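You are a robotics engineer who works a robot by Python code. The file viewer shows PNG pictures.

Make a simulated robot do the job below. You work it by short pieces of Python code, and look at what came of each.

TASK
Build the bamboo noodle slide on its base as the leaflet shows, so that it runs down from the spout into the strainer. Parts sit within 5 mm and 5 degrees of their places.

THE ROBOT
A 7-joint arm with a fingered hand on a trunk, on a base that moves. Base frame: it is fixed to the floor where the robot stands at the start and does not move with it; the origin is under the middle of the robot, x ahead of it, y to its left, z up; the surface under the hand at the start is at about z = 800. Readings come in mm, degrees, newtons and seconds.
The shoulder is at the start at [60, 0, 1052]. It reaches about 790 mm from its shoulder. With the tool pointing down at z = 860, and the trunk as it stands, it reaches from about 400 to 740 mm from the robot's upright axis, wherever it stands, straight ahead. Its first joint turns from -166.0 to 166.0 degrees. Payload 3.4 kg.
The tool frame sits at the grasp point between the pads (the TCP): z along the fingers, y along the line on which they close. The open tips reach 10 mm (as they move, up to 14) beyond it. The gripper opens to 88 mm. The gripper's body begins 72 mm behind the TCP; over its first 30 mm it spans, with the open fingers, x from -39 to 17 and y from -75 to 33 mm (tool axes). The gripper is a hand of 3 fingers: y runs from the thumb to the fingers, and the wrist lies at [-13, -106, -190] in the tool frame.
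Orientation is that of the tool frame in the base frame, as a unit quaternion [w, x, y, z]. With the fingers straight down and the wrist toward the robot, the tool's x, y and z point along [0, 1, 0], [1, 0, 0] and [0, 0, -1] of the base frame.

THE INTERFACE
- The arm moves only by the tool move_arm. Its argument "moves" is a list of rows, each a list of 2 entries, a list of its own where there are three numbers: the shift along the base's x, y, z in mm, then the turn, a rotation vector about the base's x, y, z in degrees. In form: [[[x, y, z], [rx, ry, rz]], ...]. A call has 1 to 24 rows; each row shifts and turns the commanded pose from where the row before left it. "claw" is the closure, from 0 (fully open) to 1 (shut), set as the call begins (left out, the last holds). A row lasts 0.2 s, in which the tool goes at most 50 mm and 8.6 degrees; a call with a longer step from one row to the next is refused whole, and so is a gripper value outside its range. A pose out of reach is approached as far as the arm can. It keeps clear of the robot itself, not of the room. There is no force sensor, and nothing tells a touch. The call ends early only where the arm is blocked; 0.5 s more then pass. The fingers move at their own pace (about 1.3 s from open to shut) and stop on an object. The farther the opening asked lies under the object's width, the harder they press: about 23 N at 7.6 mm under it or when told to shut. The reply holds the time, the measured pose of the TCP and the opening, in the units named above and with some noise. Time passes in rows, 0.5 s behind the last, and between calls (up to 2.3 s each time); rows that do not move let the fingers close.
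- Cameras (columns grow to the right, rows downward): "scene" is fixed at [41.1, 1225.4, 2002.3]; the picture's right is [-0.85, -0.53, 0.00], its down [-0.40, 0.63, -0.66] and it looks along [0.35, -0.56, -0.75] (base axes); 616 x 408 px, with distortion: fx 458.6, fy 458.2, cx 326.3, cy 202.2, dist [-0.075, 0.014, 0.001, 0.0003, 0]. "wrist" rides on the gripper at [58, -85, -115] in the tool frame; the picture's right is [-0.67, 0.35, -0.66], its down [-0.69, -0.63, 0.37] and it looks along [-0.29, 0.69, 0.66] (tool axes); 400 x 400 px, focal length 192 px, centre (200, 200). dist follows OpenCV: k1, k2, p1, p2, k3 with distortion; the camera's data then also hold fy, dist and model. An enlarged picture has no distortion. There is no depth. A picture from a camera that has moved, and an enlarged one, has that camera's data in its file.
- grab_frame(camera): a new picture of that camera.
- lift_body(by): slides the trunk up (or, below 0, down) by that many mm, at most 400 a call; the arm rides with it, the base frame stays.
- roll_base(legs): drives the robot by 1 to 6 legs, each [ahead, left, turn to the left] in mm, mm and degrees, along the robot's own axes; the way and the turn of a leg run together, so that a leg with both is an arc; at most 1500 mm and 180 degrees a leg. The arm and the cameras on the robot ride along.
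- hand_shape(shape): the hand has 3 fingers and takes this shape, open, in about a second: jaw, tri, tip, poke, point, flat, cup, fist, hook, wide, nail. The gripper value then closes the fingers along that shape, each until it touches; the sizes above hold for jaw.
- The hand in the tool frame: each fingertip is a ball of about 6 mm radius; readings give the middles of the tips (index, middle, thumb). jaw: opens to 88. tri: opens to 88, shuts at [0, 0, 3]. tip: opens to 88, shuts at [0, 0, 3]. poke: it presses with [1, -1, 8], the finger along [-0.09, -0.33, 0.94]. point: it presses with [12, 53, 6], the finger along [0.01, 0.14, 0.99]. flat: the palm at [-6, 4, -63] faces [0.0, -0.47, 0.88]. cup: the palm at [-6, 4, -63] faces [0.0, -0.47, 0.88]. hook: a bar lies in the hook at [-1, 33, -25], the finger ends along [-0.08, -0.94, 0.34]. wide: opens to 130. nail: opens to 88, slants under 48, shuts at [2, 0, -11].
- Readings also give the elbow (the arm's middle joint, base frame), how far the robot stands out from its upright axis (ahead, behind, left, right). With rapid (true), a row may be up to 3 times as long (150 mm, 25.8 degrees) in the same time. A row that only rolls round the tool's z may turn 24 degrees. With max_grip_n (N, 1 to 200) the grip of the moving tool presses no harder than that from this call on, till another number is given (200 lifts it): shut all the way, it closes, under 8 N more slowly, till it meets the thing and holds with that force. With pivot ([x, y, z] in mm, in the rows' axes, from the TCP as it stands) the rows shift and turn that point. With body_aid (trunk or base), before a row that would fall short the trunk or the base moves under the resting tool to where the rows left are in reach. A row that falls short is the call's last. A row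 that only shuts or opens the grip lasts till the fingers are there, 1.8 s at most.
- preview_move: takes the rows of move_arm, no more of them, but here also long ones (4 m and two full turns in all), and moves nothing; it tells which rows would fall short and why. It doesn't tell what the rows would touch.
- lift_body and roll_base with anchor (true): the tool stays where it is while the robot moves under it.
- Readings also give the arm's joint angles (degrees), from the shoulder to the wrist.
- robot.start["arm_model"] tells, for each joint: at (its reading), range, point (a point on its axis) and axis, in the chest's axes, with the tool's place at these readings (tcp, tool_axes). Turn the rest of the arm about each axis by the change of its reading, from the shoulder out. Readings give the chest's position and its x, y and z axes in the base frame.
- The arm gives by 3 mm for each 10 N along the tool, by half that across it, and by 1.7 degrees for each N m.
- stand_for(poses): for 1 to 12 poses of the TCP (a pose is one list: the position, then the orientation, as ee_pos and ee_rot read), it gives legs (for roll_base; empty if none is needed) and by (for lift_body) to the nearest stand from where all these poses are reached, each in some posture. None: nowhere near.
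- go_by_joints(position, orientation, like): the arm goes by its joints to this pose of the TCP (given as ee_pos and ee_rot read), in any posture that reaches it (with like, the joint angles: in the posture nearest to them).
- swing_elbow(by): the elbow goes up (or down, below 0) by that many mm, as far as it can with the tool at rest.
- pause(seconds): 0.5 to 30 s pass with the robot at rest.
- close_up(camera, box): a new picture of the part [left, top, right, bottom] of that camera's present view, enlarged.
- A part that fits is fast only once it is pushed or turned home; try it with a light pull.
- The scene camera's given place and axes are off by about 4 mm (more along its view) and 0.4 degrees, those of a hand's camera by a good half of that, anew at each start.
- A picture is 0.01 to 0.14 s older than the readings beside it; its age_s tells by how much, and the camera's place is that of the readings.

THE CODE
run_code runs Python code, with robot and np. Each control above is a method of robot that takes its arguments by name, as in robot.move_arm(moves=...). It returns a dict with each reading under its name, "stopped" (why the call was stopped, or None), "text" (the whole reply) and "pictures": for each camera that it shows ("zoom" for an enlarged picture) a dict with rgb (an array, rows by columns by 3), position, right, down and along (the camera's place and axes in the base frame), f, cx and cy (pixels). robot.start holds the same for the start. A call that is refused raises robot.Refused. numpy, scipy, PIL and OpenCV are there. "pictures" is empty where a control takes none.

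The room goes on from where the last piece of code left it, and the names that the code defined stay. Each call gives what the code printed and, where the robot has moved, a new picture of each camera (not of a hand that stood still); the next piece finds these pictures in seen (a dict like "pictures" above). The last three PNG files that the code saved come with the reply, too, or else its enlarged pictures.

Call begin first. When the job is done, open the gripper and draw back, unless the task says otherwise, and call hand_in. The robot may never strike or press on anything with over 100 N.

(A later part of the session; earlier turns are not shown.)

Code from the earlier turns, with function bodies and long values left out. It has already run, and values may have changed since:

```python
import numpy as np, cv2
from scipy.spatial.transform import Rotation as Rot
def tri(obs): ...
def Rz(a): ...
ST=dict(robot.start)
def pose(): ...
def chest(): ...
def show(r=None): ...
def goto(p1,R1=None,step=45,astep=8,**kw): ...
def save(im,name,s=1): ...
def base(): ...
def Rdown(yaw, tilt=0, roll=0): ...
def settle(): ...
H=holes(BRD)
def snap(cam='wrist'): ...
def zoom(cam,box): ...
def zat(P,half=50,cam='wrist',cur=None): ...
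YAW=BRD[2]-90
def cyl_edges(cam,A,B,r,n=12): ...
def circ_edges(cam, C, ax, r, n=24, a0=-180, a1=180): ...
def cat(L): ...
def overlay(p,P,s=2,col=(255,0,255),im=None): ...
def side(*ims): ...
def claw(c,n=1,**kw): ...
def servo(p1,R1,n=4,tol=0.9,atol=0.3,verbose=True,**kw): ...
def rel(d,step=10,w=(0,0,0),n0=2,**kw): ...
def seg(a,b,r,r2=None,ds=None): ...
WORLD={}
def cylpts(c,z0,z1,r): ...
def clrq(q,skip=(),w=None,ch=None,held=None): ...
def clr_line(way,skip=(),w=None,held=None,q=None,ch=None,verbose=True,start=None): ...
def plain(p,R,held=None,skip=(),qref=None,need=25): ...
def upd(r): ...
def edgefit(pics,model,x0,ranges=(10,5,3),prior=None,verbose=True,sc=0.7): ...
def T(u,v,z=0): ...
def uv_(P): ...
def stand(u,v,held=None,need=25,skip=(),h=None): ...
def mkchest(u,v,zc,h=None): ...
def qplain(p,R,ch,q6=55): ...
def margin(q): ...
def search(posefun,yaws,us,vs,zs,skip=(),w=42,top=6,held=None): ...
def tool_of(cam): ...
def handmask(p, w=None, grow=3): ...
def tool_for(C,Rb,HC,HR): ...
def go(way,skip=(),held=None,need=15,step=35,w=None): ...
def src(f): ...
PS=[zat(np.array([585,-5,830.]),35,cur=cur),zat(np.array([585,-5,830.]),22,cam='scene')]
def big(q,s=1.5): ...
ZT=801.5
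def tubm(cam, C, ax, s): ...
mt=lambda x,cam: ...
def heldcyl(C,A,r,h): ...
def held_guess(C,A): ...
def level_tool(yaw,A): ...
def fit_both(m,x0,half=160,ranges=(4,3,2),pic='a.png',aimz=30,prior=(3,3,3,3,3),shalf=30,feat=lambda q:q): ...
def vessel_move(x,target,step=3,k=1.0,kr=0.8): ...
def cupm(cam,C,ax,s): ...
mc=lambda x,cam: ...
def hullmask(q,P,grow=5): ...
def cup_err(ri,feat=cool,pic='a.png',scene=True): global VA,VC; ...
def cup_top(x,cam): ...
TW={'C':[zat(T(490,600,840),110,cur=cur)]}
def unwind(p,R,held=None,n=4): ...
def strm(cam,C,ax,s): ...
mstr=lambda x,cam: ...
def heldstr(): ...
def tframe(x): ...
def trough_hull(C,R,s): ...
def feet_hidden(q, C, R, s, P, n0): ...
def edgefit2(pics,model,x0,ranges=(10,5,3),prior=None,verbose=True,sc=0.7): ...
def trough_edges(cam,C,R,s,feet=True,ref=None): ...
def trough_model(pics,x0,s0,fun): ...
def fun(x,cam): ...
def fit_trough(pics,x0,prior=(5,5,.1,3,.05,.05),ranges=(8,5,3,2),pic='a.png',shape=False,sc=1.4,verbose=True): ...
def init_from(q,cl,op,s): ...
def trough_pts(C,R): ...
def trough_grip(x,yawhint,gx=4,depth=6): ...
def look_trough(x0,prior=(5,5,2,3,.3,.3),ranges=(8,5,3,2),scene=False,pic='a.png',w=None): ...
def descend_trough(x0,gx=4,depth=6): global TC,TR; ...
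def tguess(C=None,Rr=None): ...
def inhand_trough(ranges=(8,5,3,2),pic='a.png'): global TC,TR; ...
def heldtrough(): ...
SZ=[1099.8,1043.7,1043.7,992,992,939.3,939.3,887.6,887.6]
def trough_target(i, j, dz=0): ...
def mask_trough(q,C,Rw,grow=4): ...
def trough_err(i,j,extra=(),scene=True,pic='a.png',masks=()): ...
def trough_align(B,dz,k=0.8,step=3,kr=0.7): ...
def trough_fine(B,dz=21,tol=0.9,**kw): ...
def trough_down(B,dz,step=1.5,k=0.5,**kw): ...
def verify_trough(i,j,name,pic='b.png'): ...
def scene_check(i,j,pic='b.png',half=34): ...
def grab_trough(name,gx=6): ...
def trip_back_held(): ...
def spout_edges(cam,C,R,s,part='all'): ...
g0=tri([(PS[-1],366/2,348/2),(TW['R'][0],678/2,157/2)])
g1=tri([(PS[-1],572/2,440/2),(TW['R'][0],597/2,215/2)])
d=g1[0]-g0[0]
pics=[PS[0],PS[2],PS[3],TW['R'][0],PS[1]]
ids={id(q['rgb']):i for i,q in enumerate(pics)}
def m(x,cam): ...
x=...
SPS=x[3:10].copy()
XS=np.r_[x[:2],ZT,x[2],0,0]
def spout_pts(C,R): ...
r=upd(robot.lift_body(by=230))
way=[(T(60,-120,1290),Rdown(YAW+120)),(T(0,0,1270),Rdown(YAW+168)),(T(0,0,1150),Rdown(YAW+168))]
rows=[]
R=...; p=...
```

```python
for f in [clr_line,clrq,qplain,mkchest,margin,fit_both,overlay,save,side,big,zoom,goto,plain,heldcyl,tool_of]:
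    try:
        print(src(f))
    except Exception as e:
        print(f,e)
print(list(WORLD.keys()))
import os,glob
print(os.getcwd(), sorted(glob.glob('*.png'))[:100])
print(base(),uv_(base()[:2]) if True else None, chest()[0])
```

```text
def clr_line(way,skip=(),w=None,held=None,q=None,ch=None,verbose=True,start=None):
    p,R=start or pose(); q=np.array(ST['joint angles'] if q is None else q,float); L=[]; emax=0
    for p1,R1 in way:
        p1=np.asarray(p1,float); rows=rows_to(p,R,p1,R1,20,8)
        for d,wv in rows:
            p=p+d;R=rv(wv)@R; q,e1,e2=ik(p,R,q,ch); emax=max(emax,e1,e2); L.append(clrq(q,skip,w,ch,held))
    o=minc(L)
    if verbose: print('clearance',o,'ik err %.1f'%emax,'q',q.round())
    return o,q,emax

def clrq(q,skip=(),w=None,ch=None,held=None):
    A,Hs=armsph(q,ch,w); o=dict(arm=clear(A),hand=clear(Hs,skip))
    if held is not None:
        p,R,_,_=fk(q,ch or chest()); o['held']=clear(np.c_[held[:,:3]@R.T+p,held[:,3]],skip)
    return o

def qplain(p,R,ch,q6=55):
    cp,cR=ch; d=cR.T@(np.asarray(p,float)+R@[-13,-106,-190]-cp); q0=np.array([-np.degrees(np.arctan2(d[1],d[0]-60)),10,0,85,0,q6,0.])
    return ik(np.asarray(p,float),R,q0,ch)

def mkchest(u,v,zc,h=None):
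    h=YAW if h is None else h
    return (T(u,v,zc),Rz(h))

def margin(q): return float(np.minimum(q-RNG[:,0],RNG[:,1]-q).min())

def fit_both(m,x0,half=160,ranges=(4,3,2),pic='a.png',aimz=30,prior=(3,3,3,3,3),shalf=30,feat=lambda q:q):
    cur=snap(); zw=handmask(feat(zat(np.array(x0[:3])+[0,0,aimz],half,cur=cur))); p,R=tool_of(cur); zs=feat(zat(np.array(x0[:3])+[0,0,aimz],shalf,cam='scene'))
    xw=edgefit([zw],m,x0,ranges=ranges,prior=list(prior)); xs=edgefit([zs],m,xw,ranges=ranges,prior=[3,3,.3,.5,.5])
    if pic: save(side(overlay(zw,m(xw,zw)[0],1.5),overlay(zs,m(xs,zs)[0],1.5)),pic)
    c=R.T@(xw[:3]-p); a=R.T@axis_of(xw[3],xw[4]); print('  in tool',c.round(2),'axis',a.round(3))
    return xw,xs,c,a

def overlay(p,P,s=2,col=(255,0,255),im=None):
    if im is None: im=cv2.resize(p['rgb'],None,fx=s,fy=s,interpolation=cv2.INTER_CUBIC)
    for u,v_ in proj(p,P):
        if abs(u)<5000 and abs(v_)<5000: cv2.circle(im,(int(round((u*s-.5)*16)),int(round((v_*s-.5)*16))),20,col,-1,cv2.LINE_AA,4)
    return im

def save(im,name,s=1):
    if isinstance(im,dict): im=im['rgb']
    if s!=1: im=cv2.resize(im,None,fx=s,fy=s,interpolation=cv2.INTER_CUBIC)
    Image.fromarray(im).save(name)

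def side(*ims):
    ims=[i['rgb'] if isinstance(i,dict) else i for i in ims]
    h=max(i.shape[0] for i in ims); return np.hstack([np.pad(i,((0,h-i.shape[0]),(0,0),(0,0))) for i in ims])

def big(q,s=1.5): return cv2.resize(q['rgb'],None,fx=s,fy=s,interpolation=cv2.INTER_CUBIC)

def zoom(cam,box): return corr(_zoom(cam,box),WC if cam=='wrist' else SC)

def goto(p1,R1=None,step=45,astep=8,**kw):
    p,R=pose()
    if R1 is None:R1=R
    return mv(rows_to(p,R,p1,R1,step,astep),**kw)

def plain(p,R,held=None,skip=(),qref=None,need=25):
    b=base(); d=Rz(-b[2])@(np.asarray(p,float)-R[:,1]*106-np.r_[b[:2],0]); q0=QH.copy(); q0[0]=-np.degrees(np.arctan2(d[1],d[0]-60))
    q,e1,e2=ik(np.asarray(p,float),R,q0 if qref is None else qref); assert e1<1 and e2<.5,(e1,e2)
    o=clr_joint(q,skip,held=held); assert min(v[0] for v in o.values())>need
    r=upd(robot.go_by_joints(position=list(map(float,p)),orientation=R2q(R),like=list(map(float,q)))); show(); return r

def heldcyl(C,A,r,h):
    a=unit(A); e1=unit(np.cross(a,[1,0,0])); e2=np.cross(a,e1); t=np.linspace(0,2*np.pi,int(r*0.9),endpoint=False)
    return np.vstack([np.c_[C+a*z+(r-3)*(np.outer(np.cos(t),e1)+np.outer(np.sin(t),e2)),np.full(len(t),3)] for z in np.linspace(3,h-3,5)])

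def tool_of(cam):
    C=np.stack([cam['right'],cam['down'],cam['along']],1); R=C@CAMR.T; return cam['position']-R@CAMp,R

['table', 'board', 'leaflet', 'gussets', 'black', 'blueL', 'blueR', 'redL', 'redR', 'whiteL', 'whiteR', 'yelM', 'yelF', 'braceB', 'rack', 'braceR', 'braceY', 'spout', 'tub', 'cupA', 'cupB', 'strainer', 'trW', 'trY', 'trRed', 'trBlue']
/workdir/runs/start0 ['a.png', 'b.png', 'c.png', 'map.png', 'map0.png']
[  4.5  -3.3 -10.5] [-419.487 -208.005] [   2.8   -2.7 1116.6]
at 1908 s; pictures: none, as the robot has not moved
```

```python
s=snap('scene'); w=snap('wrist')
save(side(big(s,1.6),big(w,1.6)),'a.png')
print(WORLD['leaflet'])
print({k:(type(v), getattr(v,'shape',None)) for k,v in WORLD.items()})
```

```text
[[ 742.889   74.595 1067.35 ]
 [ 745.863   73.875 1062.149]
 [ 748.837   73.155 1056.949]
 ...
 [ 983.768  445.418  817.734]
 [ 986.742  444.698  812.534]
 [ 989.716  443.978  807.333]]
{'table': (<class 'numpy.ndarray'>, (5940, 3)), 'board': (<class 'numpy.ndarray'>, (2698, 3)), 'leaflet': (<class 'numpy.ndarray'>, (3570, 3)), 'gussets': (<class 'numpy.ndarray'>, (1729, 3)), 'black': (<class 'numpy.ndarray'>, (873, 3)), 'blueL': (<class 'numpy.ndarray'>, (708, 3)), 'blueR': (<class 'numpy.ndarray'>, (708, 3)), 'redL': (<class 'numpy.ndarray'>, (543, 3)), 'redR': (<class 'numpy.ndarray'>, (543, 3)), 'whiteL': (<class 'numpy.ndarray'>, (201, 3)), 'whiteR': (<class 'numpy.ndarray'>, (201, 3)), 'yelM': (<class 'numpy.ndarray'>, (393, 3)), 'yelF': (<class 'numpy.ndarray'>, (393, 3)), 'braceB': (<class 'numpy.ndarray'>, (800, 3)), 'rack': (<class 'numpy.ndarray'>, (2942, 3)), 'braceR': (<class 'numpy.ndarray'>, (800, 3)), 'braceY': (<class 'numpy.ndarray'>, (800, 3)), 'spout': (<class 'numpy.ndarray'>, (316, 3)), 'tub': (<class 'numpy.ndarray'>,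 (756, 3)), 'cupA': (<class 'numpy.ndarray'>, (473, 3)), 'cupB': (<class 'numpy.ndarray'>, (473, 3)), 'strainer': (<class 'numpy.ndarray'>, (326, 3)), 'trW': (<class 'numpy.ndarray'>, (1166, 3)), 'trY': (<class 'numpy.ndarray'>, (1166, 3)), 'trRed': (<class 'numpy.ndarray'>, (1166, 3)), 'trBlue': (<class 'numpy.ndarray'>, (1166, 3))}
at 1908 s; pictures: a.png
```

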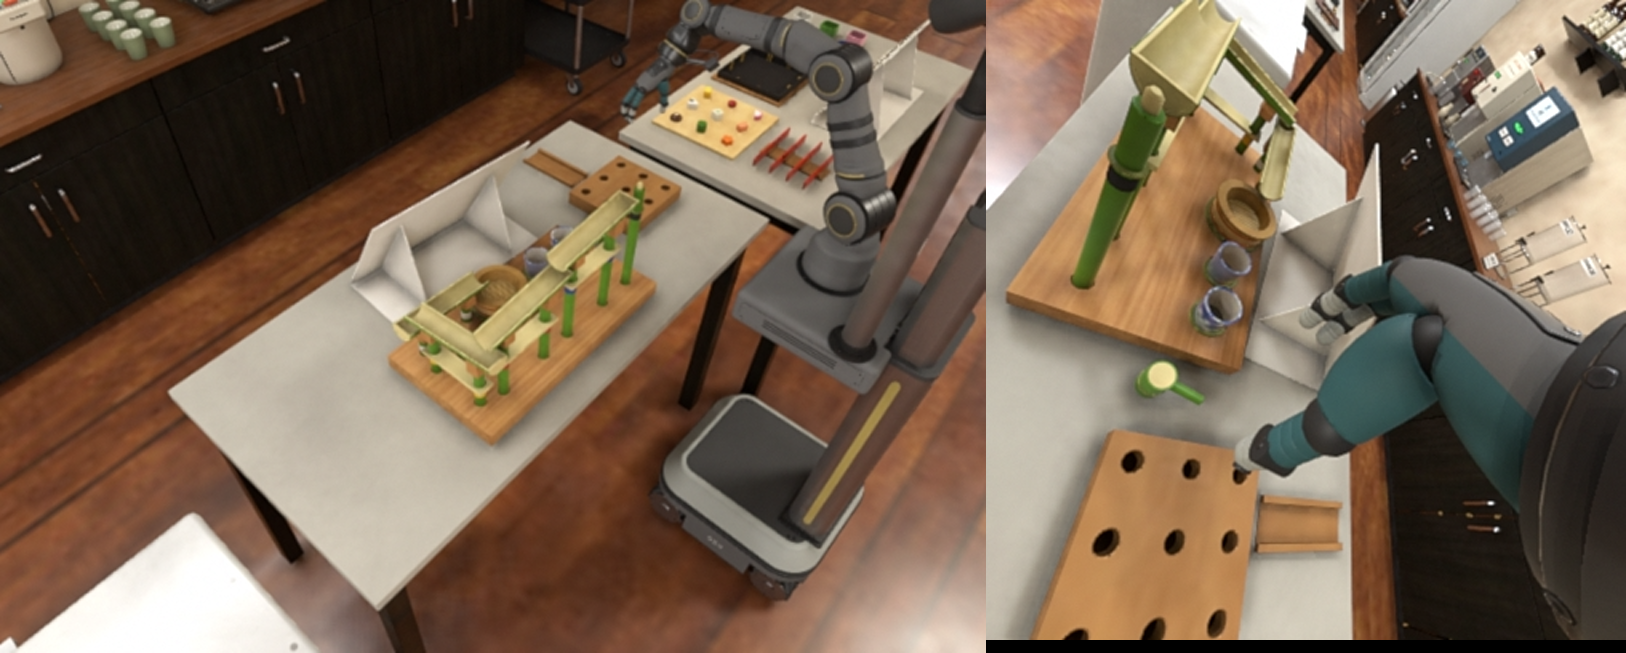

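```python
print(XS,SPS,H[0],SZ[0] if hasattr(SZ,'__getitem__') else SZ)
CS=np.array(XS[:3]); 
print('pick')
_=search(lambda y:(CS+[0,0,39.5],Rdown(YAW+y)),[60,70,79],[-420,-470],[-210,-280],[1000,1050,1110],skip=('spout',),w=56,top=6)
PD=T(5,-270,ZT)
print('down')
_=search(lambda y:(PD+[0,0,39.5],Rdown(YAW+y)),[70,80,90,100],[-420,-470,-520],[-210,-280],[1000,1050,1110],skip=('spout',),w=56,top=8)
print('regrip')
_=search(lambda y:(PD+[0,0,39.5],Rdown(YAW+y)),[-90,-80,-70,-60],[-420,-470,-520],[-210,-280],[1000,1050,1110],skip=('spout',),w=56,top=8)
print('place')
_=search(lambda y:(np.r_[H[0][:2],1099.8+39.5],Rdown(YAW+y)),[0,10,20,30],[-470,-520,-570,-610],[-210,-120,-50],[1050,1115],skip=('spout','black'),w=56,top=8)
tb=np.array([uv_(p[:2]) for p in WORLD['table']]); print(tb.min(0),tb.max(0))
```

```text
[557.444  21.618 801.5   -20.385   0.      0.   ] [18.943 50.31  16.438  6.88  67.218 38.525  8.235] [452.49  132.865 836.762] 1099.8
pick
(66.2, 60, -420, -210, 1000, {'arm': (131.5, 'black'), 'hand': (8.5, 'board')}, array([ 29.,  42.,  42.,  94.,  10.,  32., -67.]))
(66.2, 60, -470, -210, 1000, {'arm': (131.5, 'black'), 'hand': (8.5, 'board')}, array([ 20.,  49.,  34.,  77.,  10.,  40., -67.]))
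(66.2, 60, -470, -210, 1050, {'arm': (131.5, 'black'), 'hand': (8.5, 'board')}, array([ 22.,  56.,  37.,  77.,   5.,  34., -67.]))
(66.2, 60, -470, -280, 1000, {'arm': (129.7, 'black'), 'hand': (8.5, 'board')}, array([  9.,  50.,  31.,  74.,   9.,  37., -59.]))
(66.2, 60, -470, -280, 1050, {'arm': (129.7, 'black'), 'hand': (8.5, 'board')}, array([ 11.,  57.,  34.,  74.,   4.,  31., -59.]))
(np.float64(66.0), 60, -470, -210, 1110, {'arm': (131.6, 'black'), 'hand': (8.5, 'board')}, array([ 22.,  66.,  39.,  75.,  -1.,  30., -68.]))
down
(96.5, 90, -420, -210, 1000, {'arm': (159.3, 'rack'), 'hand': (28.7, 'table')}, array([  57.,   36.,   40.,  103.,   14.,   63., -117.]))
(96.5, 90, -420, -210, 1050, {'arm': (158.3, 'rack'), 'hand': (28.7, 'table')}, array([  61.,   47.,   46.,  103.,    3.,   56., -113.]))
(96.5, 90, -420, -210, 1110, {'arm': (157.8, 'rack'), 'hand': (28.7, 'table')}, array([  60.,   58.,   45.,  101.,   -6.,   50., -112.]))
(96.5, 90, -420, -280, 1000, {'arm': (158.5, 'rack'), 'hand': (28.7, 'table')}, array([  48.,   31.,   40.,  109.,   20.,   56., -114.]))
(96.5, 90, -420, -280, 1050, {'arm': (156.3, 'rack'), 'hand': (28.7, 'table')}, array([  57.,   46.,   51.,  109.,    2.,   48., -105.]))
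(96.5, 90, -420, -280, 1110, {'arm': (155.7, 'rack'), 'hand': (28.7, 'table')}, array([  56.,   58.,   50.,  107.,   -8.,   42., -102.]))
(96.5, 90, -470, -210, 1000, {'arm': (157.9, 'rack'), 'hand': (28.7, 'table')}, array([  49.,   44.,   39.,   88.,   10.,   66., -112.]))
(96.5, 90, -470, -210, 1050, {'arm': (157.8, 'rack'), 'hand': (28.7, 'table')}, array([  51.,   52.,   41.,   88.,    4.,   61., -111.]))
regrip
(96.5, -90, -420, -210, 1050, {'arm': (85.8, 'black'), 'hand': (28.7, 'table')}, array([-58.,  44., -57., 118.,  -2.,  40.,  99.]))
(96.5, -80, -420, -280, 1000, {'arm': (105.4, 'black'), 'hand': (28.7, 'table')}, array([-45.,  21., -29., 119., -34.,  53., 121.]))
(96.5, -80, -420, -280, 1050, {'arm': (100.1, 'black'), 'hand': (28.7, 'table')}, array([-70.,  45., -58., 119.,   0.,  40.,  99.]))
(96.5, -80, -420, -280, 1110, {'arm': (99.2, 'black'), 'hand': (28.7, 'table')}, array([-68.,  57., -54., 117.,  14.,  34.,  94.]))
(96.5, -80, -470, -210, 1000, {'arm': (100.0, 'black'), 'hand': (28.7, 'table')}, array([-46.,  33., -47., 110., -19.,  44.,  98.]))
(96.5, -80, -470, -210, 1050, {'arm': (98.2, 'black'), 'hand': (28.7, 'table')}, array([-52.,  48., -55., 110.,   1.,  37.,  88.]))
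(96.5, -80, -470, -210, 1110, {'arm': (90.7, 'black'), 'hand': (28.7, 'table')}, array([-50.,  59., -52., 108.,  11.,  31.,  86.]))
(96.5, -80, -470, -280, 1000, {'arm': (101.6, 'black'), 'hand': (28.7, 'table')}, array([-52.,  34., -43., 106., -18.,  52., 106.]))
place
(111.2, 0, -470, -210, 1050, {'arm': (188.9, 'black'), 'hand': (38.5, 'trBlue')}, array([-35.,   3.,  -2.,  89., -23.,  57.,  40.]))
(111.2, 0, -470, -210, 1115, {'arm': (188.6, 'black'), 'hand': (38.5, 'trBlue')}, array([-36.,   4.,  -3., 100., -27.,  47.,  46.]))
(111.2, 0, -470, -120, 1050, {'arm': (188.9, 'black'), 'hand': (38.5, 'trBlue')}, array([-17.,  -5.,   2.,  99., -14.,  52.,  25.]))
(111.2, 0, -470, -120, 1115, {'arm': (188.9, 'black'), 'hand': (38.5, 'trBlue')}, array([-17.,  -5.,   3., 110., -18.,  41.,  29.]))
(111.2, 0, -470, -50, 1050, {'arm': (188.9, 'black'), 'hand': (38.5, 'trBlue')}, array([ -6.,  -9.,   1., 102.,  -5.,  50.,   9.]))
(111.2, 0, -470, -50, 1115, {'arm': (188.9, 'black'), 'hand': (38.5, 'trBlue')}, array([ -5.,  -8.,   2., 113.,  -6.,  38.,  11.]))
(111.2, 0, -520, -210, 1050, {'arm': (188.9, 'black'), 'hand': (38.5, 'trBlue')}, array([-35.,  14.,  -7.,  77., -18.,  58.,  34.]))
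(111.2, 0, -520, -210, 1115, {'arm': (188.9, 'black'), 'hand': (38.5, 'trBlue')}, array([-37.,  14.,  -9.,  89., -21.,  47.,  39.]))
[-128.826 -470.962] [528.579 858.27 ]
at 1908 s; pictures: none, as the robot has not moved
```

```python
stand(-470,-210); show()
o=clrq(ST['joint angles'],(),None,(chest()[0]+[0,0,-66],chest()[1])); print(o)
upd(robot.lift_body(by=-66)); show(); print(chest()[0], base(), uv_(base()[:2]))
RP=Rdown(YAW+75)
way=[(CS+[0,0,190],RP),(CS+[0,0,100],RP),(CS+[0,0,39.5],RP)]
clr_line(way,('spout',),w=56)
```

```text
roll {'arm': (293.7, 'black'), 'hand': (137.2, 'black')}
base [-48.8   5.2 -10.6] None
t 1909.0 p [ 482.4  -45.5 1140.2] z [ 0.003 -0.003 -1.   ] y [ 0.541  0.841 -0.001] grip 69.8 q [13.7, 22.9, 9.3, 76.1, 33.3, 72.4, -81.4] stopped None
{'arm': (254.5, 'black'), 'hand': (126.4, 'black')}
t 1910.4 p [ 482.8  -44.2 1074.3] z [ 0.001 -0.002 -1.   ] y [ 0.541  0.841 -0.001] grip 69.8 q [13.8, 22.9, 9.4, 76.0, 33.2, 72.6, -81.2] stopped None
[ -46.7    3.8 1051.2] [-48.7   5.2 -10.6] [-473.361 -208.373]
clearance {'arm': (135.7, 'rack'), 'hand': (6.5, 'board')} ik err 0.0 q [  5.  57.  13.  66.  32.  52. -94.]
at 1910 s; pictures: scene, wrist
```

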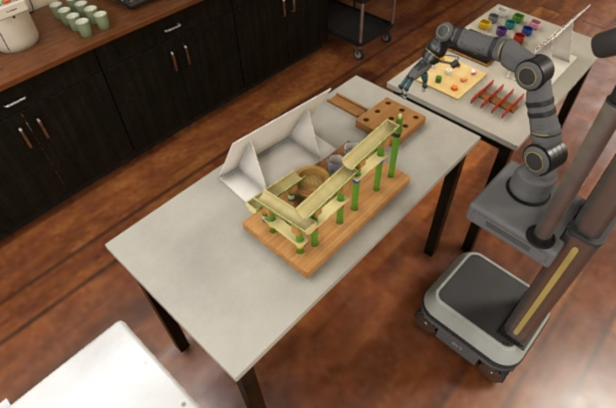

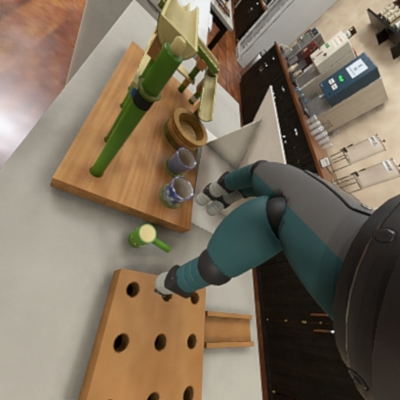

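```python
claw(0.35,1)
go([(CS+[0,0,190],RP),(CS+[0,0,105],RP)],skip=('spout',),w=56); settle(); show()
def msp(x,cam): 
    C,R=tframe(x); return spout_edges(cam,C,R,SPS)
cur=snap(); zw=handmask(zat(CS+[10,0,30],60,cur=cur))
x=edgefit([zw],msp,XS,ranges=(8,5,3),prior=[5,5,.3,5,.2,.2])
save(side(overlay(zw,msp(x,zw)[0],1.5),big(cur)),'a.png')
```

```text
claw 0.35 w 58.2 [[5.1, 33.6, 2.9], [-9.5, 34.1, 3.9], [0.6, -35.5, 2.8]] None
clearance {'arm': (153.1, 'black'), 'hand': (51.3, 'cupB')} ik err 0.0 q [  4.  50.  12.  65.  31.  58. -89.]
t 1915.1 p [556.7  19.4 906.8] z [ 0.  0. -1.] y [0.412 0.911 0.   ] grip 58.2 q [5.3, 50.3, 13.3, 64.8, 30.0, 58.3, -88.3] stopped None
fit [556.84  21.13 801.27 -20.51  -0.14   0.07] med 0.22 inl 0.91 n 69
at 1915 s; pictures: scene, wrist, a.png
```

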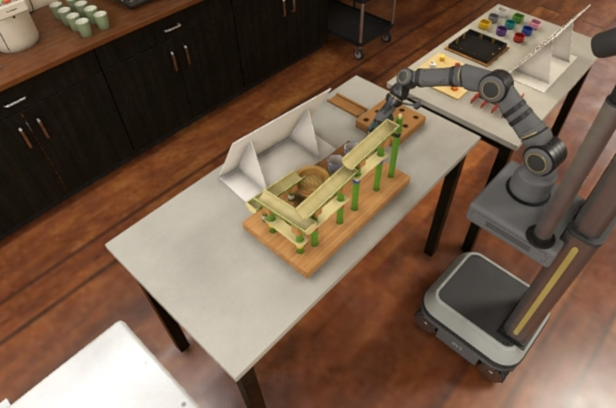

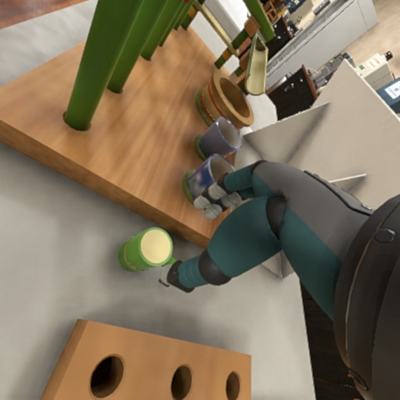

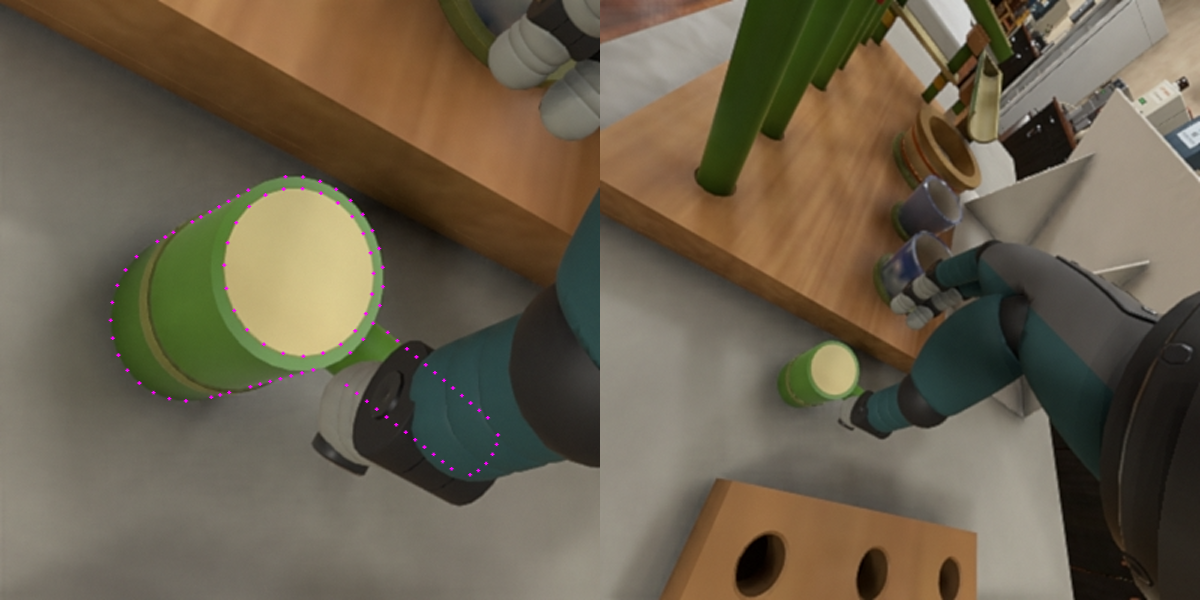

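```python
CS=np.array([557.0,21.3,801.5])
PG=CS+[0,0,39.5]-RP@[-1,-0.7,0]
servo(PG+[0,0,35],RP,step=12); 
r=goto(PG,RP,step=8); servo(PG,RP); settle(); show()
cur=snap(); zw=zat(CS+[0,0,35],90,cur=cur)
save(side(overlay(zw,msp(np.r_[CS,XS[3:]],zw)[0],1.5),big(cur)),'a.png')
```

```text
servo err [-1.12  0.55  1.3 ] [ 0.11 -0.02 -0.09]
servo err [ 0.58 -0.05 -0.4 ] [ 0.2  -0.16 -0.09]
t 1922.3 p [555.8  22.5 841.3] z [-0.003 -0.003 -1.   ] y [ 0.413  0.911 -0.004] grip 58.2 q [5.9, 56.9, 14.5, 66.2, 30.4, 51.6, -93.0] stopped None
at 1922 s; pictures: scene, wrist, a.png
```

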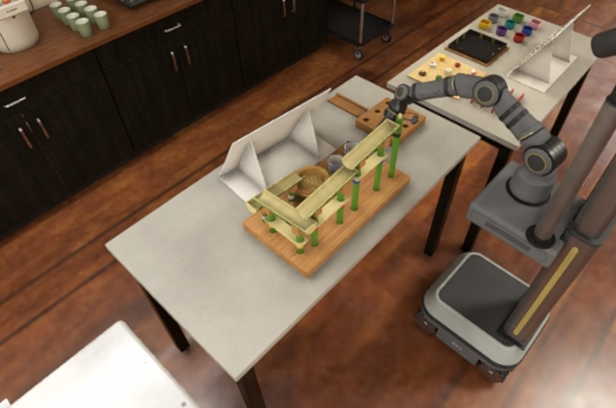

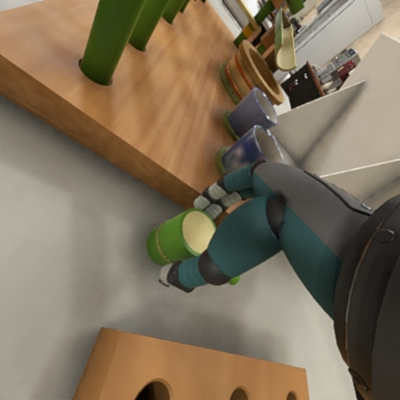

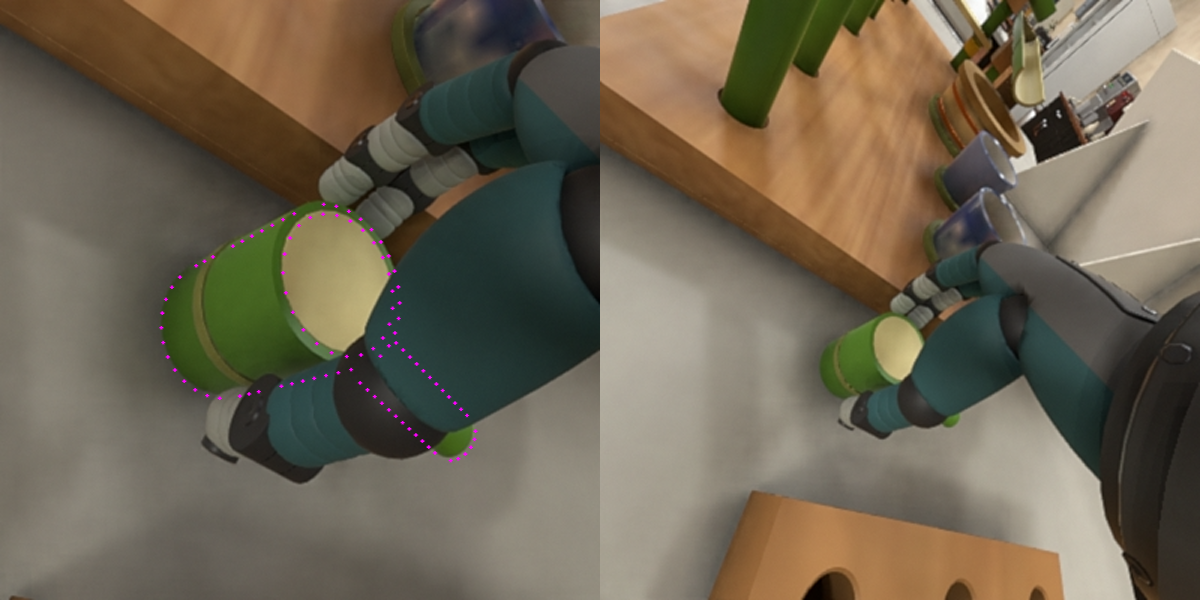

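```python
claw(1.0,2,max_grip_n=12); settle(); show()
def held_fit(x0,half=90,prior=(3,3,3,5,4,4),pic='a.png',ranges=(8,5,3)):
    cur=snap(); zw=handmask(zat(np.array(x0[:3])+[0,0,30],half,cur=cur)); p,R=tool_of(cur)
    x=edgefit([zw],msp,x0,ranges=ranges,prior=list(prior))
    C,Rb=tframe(x); hc=R.T@(C-p); hr=R.T@Rb
    print(' in tool',hc.round(2),'axis',hr[:,2].round(3),'nozzle',hr[:,0].round(3))
    if pic: save(side(overlay(zw,msp(x,zw)[0],1.5),big(cur)),pic)
    return x,hc,hr
x1,hc,hr=held_fit(np.r_[CS,XS[3:]],pic='a.png')
rel([0,0,12],4); settle(); show()
x2,hc,hr=held_fit(x1+[0,0,12,0,0,0],pic='b.png')
```

```text
claw 1.0 w 30.0 [[5.9, 20.3, 3.2], [-10.3, 18.6, 3.2], [0.1, -23.5, 1.3]] None
t 1924.8 p [555.8  22.5 841.2] z [-0.003 -0.003 -1.   ] y [ 0.413  0.911 -0.004] grip 30.0 q [5.9, 56.9, 14.5, 66.2, 30.4, 51.6, -93.0] stopped None
fit [555.53  20.11 801.64 -20.38   0.4   -0.31] med 0.05 inl 0.88 n 25
 in tool [-0.36 -1.41 38.53] axis [-0.005  0.001 -1.   ] nozzle [-0.997  0.071  0.005]
t 1926.4 p [556.3  22.  852.8] z [-0.003 -0.003 -1.   ] y [ 0.413  0.911 -0.004] grip 30.0 q [6.0, 55.3, 14.5, 66.5, 30.2, 52.6, -92.2] stopped None
fit [554.6   20.13 813.8  -20.38   0.34  -0.87] med 0.21 inl 0.88 n 25
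 in tool [-0.67 -1.1  39.64] axis [-0.004  0.013 -1.   ] nozzle [-0.997  0.073  0.005]
at 1926 s; pictures: scene, wrist, a.png, b.png
```

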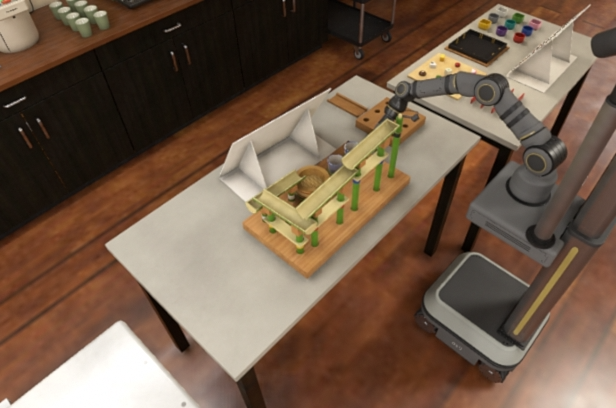

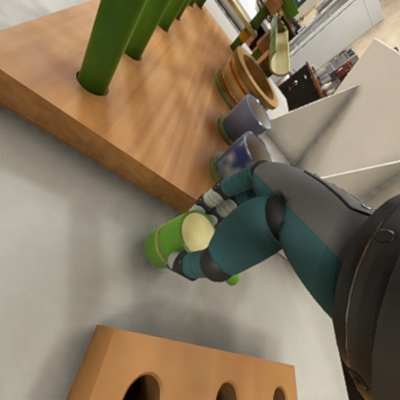

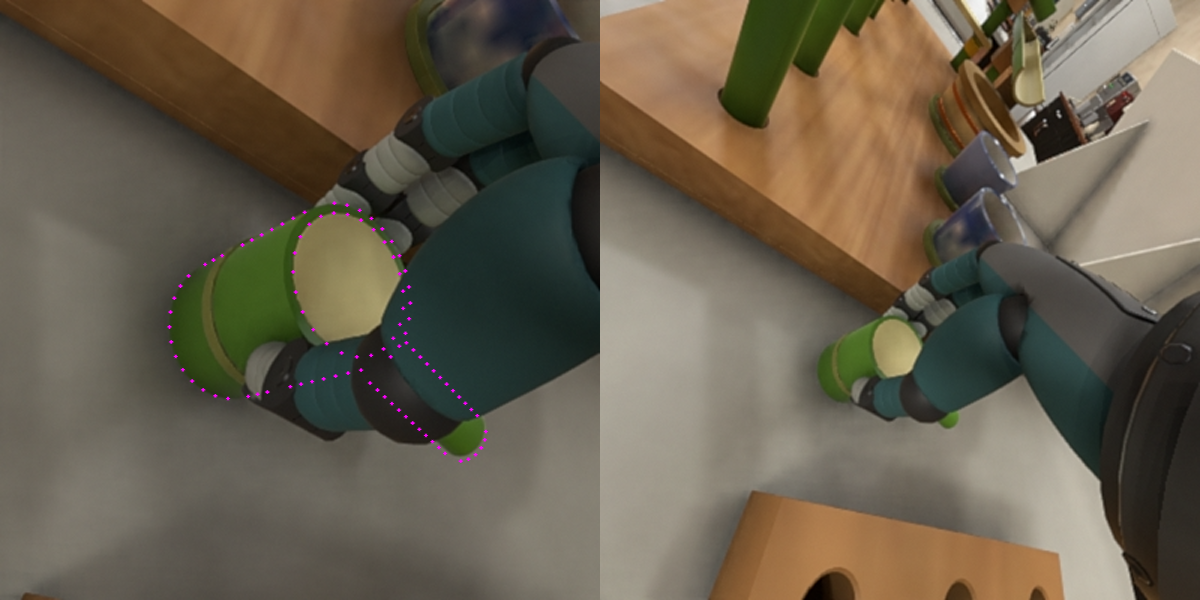

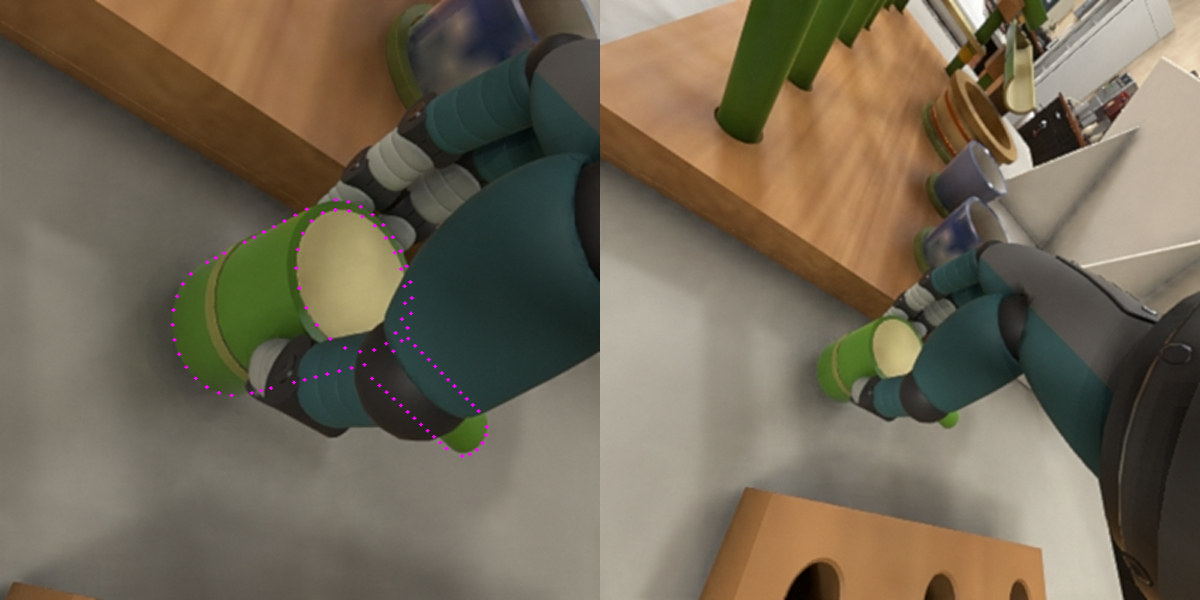

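```python
HCs=np.array([-0.6,-1.3,39.3]); HRs=hr.copy()
heldS=spout_pts(HCs,HRs)
WS=WORLD.pop('spout')
PD=T(0,-265,ZT); RD=Rdown(YAW+100)
p,R=pose()
way=[(p+[0,0,130],R),(PD+[0,0,180],RD),(PD+[0,0,39.5+25],RD)]
clr_line(way,(),w=30,held=heldS)
print(WORLD['rack'][:,2].max())
go(way[:1],skip=('table','board'),held=heldS,need=8,step=20,w=30)
go(way[1:],held=heldS,need=15,step=30,w=30); settle(); show()
p,R=pose(); Rb=R@HRs; x0=np.r_[p+R@HCs,Rot.from_matrix(Rb).as_euler('ZYX',degrees=True)]
x3,hc,hr=held_fit(x0)
```

```text
clearance {'arm': (151.4, 'black'), 'hand': (32.9, 'board'), 'held': (23.5, 'table')} ik err 0.0 q [  28.   43.   13.   85.   25.   72. -130.]
838.0
clearance {'arm': (151.4, 'black'), 'hand': (38.5, 'rack'), 'held': (33.0, 'rack')} ik err 0.0 q [  4.  45.  13.  60.  28.  67. -81.]
clearance {'arm': (178.4, 'rack'), 'hand': (53.5, 'table'), 'held': (23.5, 'table')} ik err 0.0 q [  28.   43.   14.   85.   24.   72. -129.]
t 1932.9 p [ 410.5 -127.7  865.1] z [ 0.002 -0.004 -1.   ] y [-0.014  1.    -0.004] grip 29.0 q [27.1, 43.7, 12.4, 84.6, 24.5, 72.6, -129.8] stopped None
fit [ 411.87 -130.98  824.39    4.95    0.62   -0.27] med 0.10 inl 0.88 n 25
 in tool [-0.51 -1.63 39.11] axis [-0.012 -0.    -1.   ] nozzle [-0.997  0.071  0.012]
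at 1933 s; pictures: scene, wrist, a.png
```

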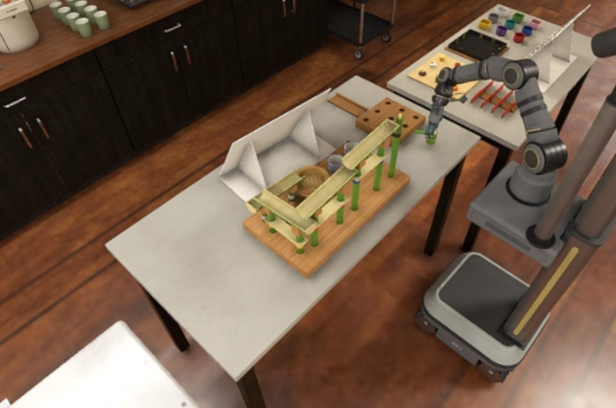

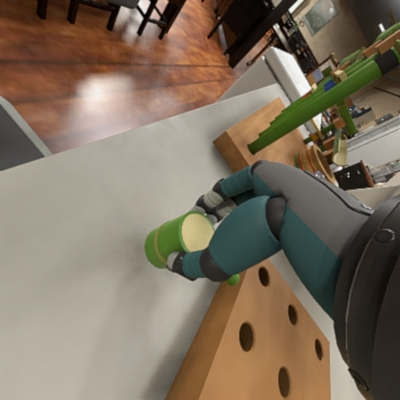

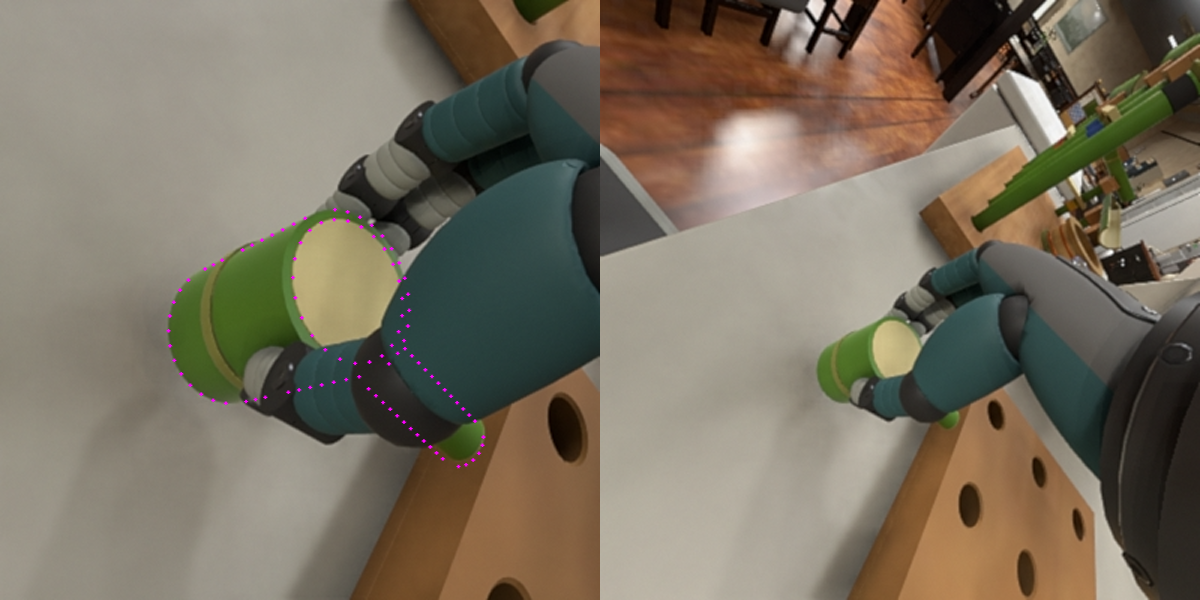

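```python
p,R=pose()
rel([0,0,-(p[2]-846)],5); settle(); show()
p,R=pose()
rel([0,0,-(p[2]-840.0)],2); settle(); show()
claw(0.25,2); settle(); show()
rel([0,0,70],10); settle(); show()
x4=np.r_[x3[:2],801.5,x3[3],0,0]
x4,hc,hr=held_fit(x4,half=60,prior=(5,5,.3,5,.2,.2))
```

```text
t 1934.6 p [ 410.6 -126.8  847.3] z [ 0.002 -0.004 -1.   ] y [-0.014  1.    -0.004] grip 29.0 q [27.0, 45.9, 12.4, 84.6, 24.4, 70.7, -130.8] stopped None
t 1936.4 p [ 411.3 -128.7  839.6] z [ 0.002 -0.004 -1.   ] y [-0.014  1.    -0.004] grip 28.8 q [27.0, 46.9, 12.4, 84.3, 24.4, 70.1, -131.1] stopped None
claw 0.25 w 68.3 [[5.5, 38.9, 4.0], [-8.8, 38.5, 3.2], [-0.3, -39.7, 2.9]] None
t 1938.5 p [ 410.7 -127.8  838.3] z [ 0.002 -0.004 -1.   ] y [-0.014  1.    -0.004] grip 68.3 q [26.9, 47.1, 12.4, 84.3, 24.3, 69.9, -131.1] stopped None
t 1940.9 p [ 410.7 -128.9  909.6] z [ 0.002 -0.004 -1.   ] y [-0.014  1.    -0.004] grip 68.3 q [27.7, 38.9, 13.4, 83.8, 24.4, 77.6, -126.9] stopped None
fit [ 412.13 -129.67  801.77    6.01    0.01   -0.04] med 0.24 inl 0.91 n 68
 in tool [ -1.74  -0.86 107.47] axis [-0.001 -0.002 -1.   ] nozzle [-0.996  0.09   0.   ]
at 1941 s; pictures: scene, wrist, a.png
```

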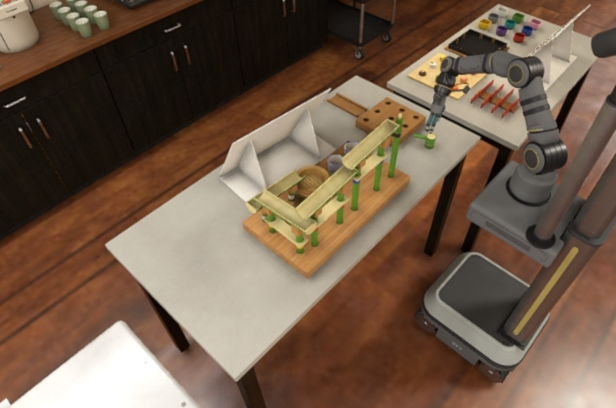

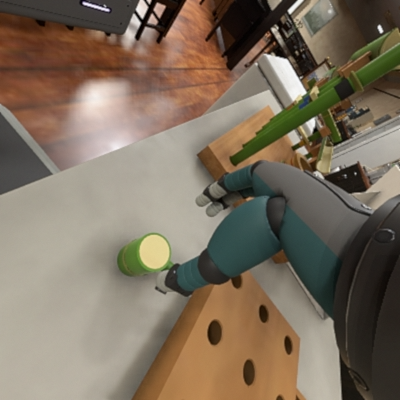

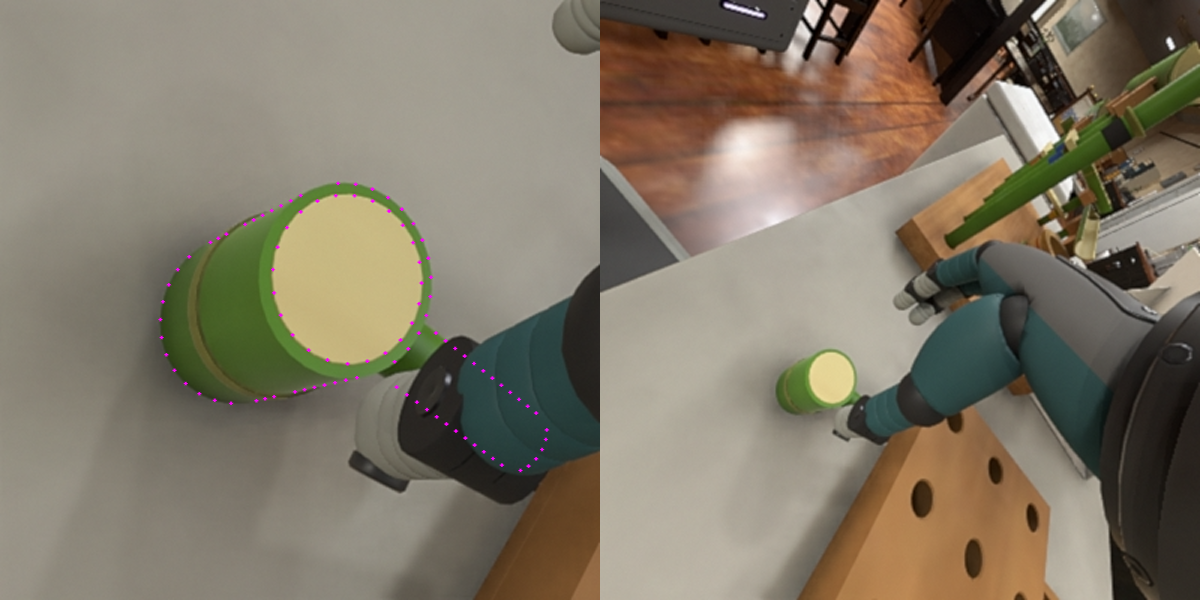

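```python
CS2=np.r_[x4[:2],801.5]
WORLD['spout']=spout_pts(CS2,Rz(5.5))[:,:3]
RG=Rdown(5.5-90)
way=[(CS2+[0,0,190],RD),(CS2+[40,0,190],Rdown(YAW+45)),(CS2+[70,0,190],Rdown(YAW)),(CS2+[40,0,190],Rdown(YAW-40)),(CS2+[0,0,190],RG),(CS2+[0,0,110],RG),(CS2+[0,0,36],RG)]
for k in range(1,len(way)+1): clr_line(way[:k],('spout',) if k==len(way) else (),w=68)
```

```text
clearance {'arm': (234.0, 'spout'), 'hand': (71.5, 'spout')} ik err 0.0 q [  28.   33.   14.   78.   25.   88. -121.]
clearance {'arm': (234.0, 'spout'), 'hand': (71.5, 'spout')} ik err 0.0 q [ 25.  19.   9.  98.  39.  52. -84.]
clearance {'arm': (206.3, 'black'), 'hand': (71.5, 'spout')} ik err 0.0 q [  3.  13.  -5. 105.  14.  26. -19.]
clearance {'arm': (147.1, 'black'), 'hand': (71.5, 'spout')} ik err 0.0 q [-26.  10. -25. 110. -33.  36.  64.]
clearance {'arm': (114.6, 'black'), 'hand': (71.5, 'spout')} ik err 0.0 q [-33.  13. -28. 107. -36.  60.  98.]
clearance {'arm': (104.2, 'black'), 'hand': (57.9, 'spout')} ik err 0.0 q [-32.  23. -27. 112. -37.  48. 106.]
clearance {'arm': (102.0, 'black'), 'hand': (25.0, 'table')} ik err 0.0 q [-32.  34. -27. 112. -37.  38. 114.]
at 1941 s; pictures: none, as the robot has not moved
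```

```python
way=[(CS2+[0,0,190],RD),(CS2+[60,0,200],Rdown(YAW+45)),(CS2+[110,0,210],Rdown(YAW)),(CS2+[60,0,200],Rdown(YAW-40)),(CS2+[0,0,190],RG),(CS2+[0,0,105],RG)]
go(way,w=68,step=30); settle(); show()
x5,hc,hr=held_fit(x4,half=75,prior=(5,5,.3,5,.2,.2))
```

```text
clearance {'arm': (102.2, 'black'), 'hand': (53.3, 'spout')} ik err 0.0 q [-43.  26. -40. 112. -29.  45. 101.]
t 1951.0 p [ 413.4 -129.4  904.5] z [ 0.    -0.006 -1.   ] y [ 0.1   -0.995  0.006] grip 68.3 q [-44.3, 27.5, -41.7, 111.4, -27.5, 44.2, 100.0] stopped None
fit [ 412.27 -130.33  801.87    6.05    0.06   -0.14] med 0.24 inl 0.95 n 97
 in tool [ -1.11   0.71 101.99] axis [-0.     0.005 -1.   ] nozzle [ 1.    -0.007 -0.   ]
at 1951 s; pictures: scene, wrist, a.png
```

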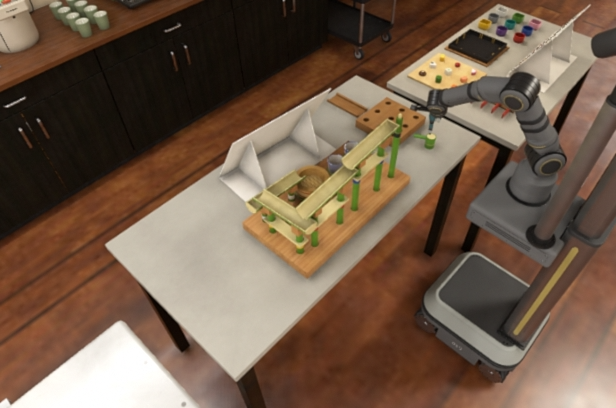

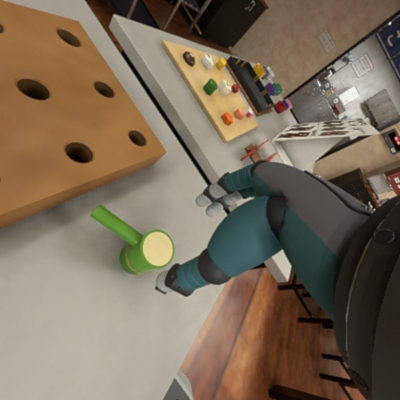

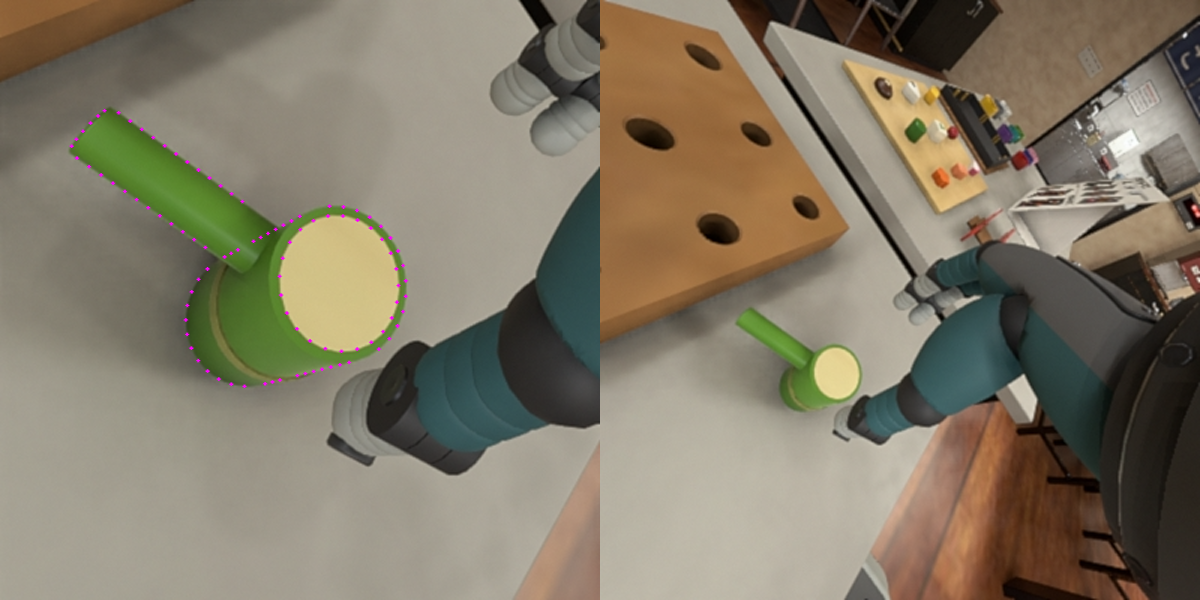

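```python
CS2=np.r_[x5[:2],801.5]; RG=Rdown(x5[3]-90)
PG=CS2+[0,0,38.5]-RG@[-0.8,-1.3,0]
servo(PG+[0,0,30],RG,step=12); goto(PG,RG,step=8); servo(PG,RG); settle(); show()
x6,hc,hr=held_fit(x5,prior=(3,3,.3,3,.2,.2),pic=None)
assert abs(hc[0]+0.8)<2 and abs(hc[1]+1.3)<3
claw(1.0,2,max_grip_n=14); settle()
x7,hc,hr=held_fit(x6,pic=None)
rel([0,0,15],4); settle(); show()
x8,hc,hr=held_fit(x7+[0,0,15,0,0,0],half=100)
```

```text
servo err [ 0.2   0.86 -1.5 ] [-0.23  0.1   0.32]
servo err [-0.2  -0.04  0.4 ] [-0.01  0.11  0.21]
t 1958.5 p [ 413.5 -131.6  839.5] z [ 0.002  0.    -1.   ] y [ 0.102 -0.995  0.   ] grip 68.3 q [-41.3, 37.6, -39.1, 112.1, -25.0, 34.6, 103.6] stopped None
fit [ 411.54 -130.5   801.87    6.07    0.07   -0.16] med 0.13 inl 0.97 n 66
 in tool [-0.6  -1.91 38.06] axis [ 0.003 -0.007 -1.   ] nozzle [ 1.    -0.006  0.003]
claw 1.0 w 27.0 [[5.7, 16.7, 4.4], [-10.2, 14.8, 3.7], [1.0, -28.2, 2.9]] None
fit [ 412.04 -127.15  802.17    3.12    0.58    0.57] med 0.22 inl 0.98 n 55
 in tool [ 0.21 -5.13 37.78] axis [ 0.011  0.006 -1.   ] nozzle [0.999 0.045 0.011]
t 1963.3 p [ 411.5 -132.2  857.1] z [ 0.002  0.    -1.   ] y [ 0.102 -0.995  0.   ] grip 27.4 q [-41.9, 35.0, -39.8, 112.2, -25.5, 36.7, 102.4] stopped None
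fit [ 414.52 -125.96  818.73    3.62   -0.4    -0.07] med 0.11 inl 0.95 n 56
 in tool [ 0.98 -4.93 37.35] axis [-0.003 -0.003 -1.   ] nozzle [ 0.999  0.037 -0.003]
at 1963 s; pictures: scene, wrist, a.png
```

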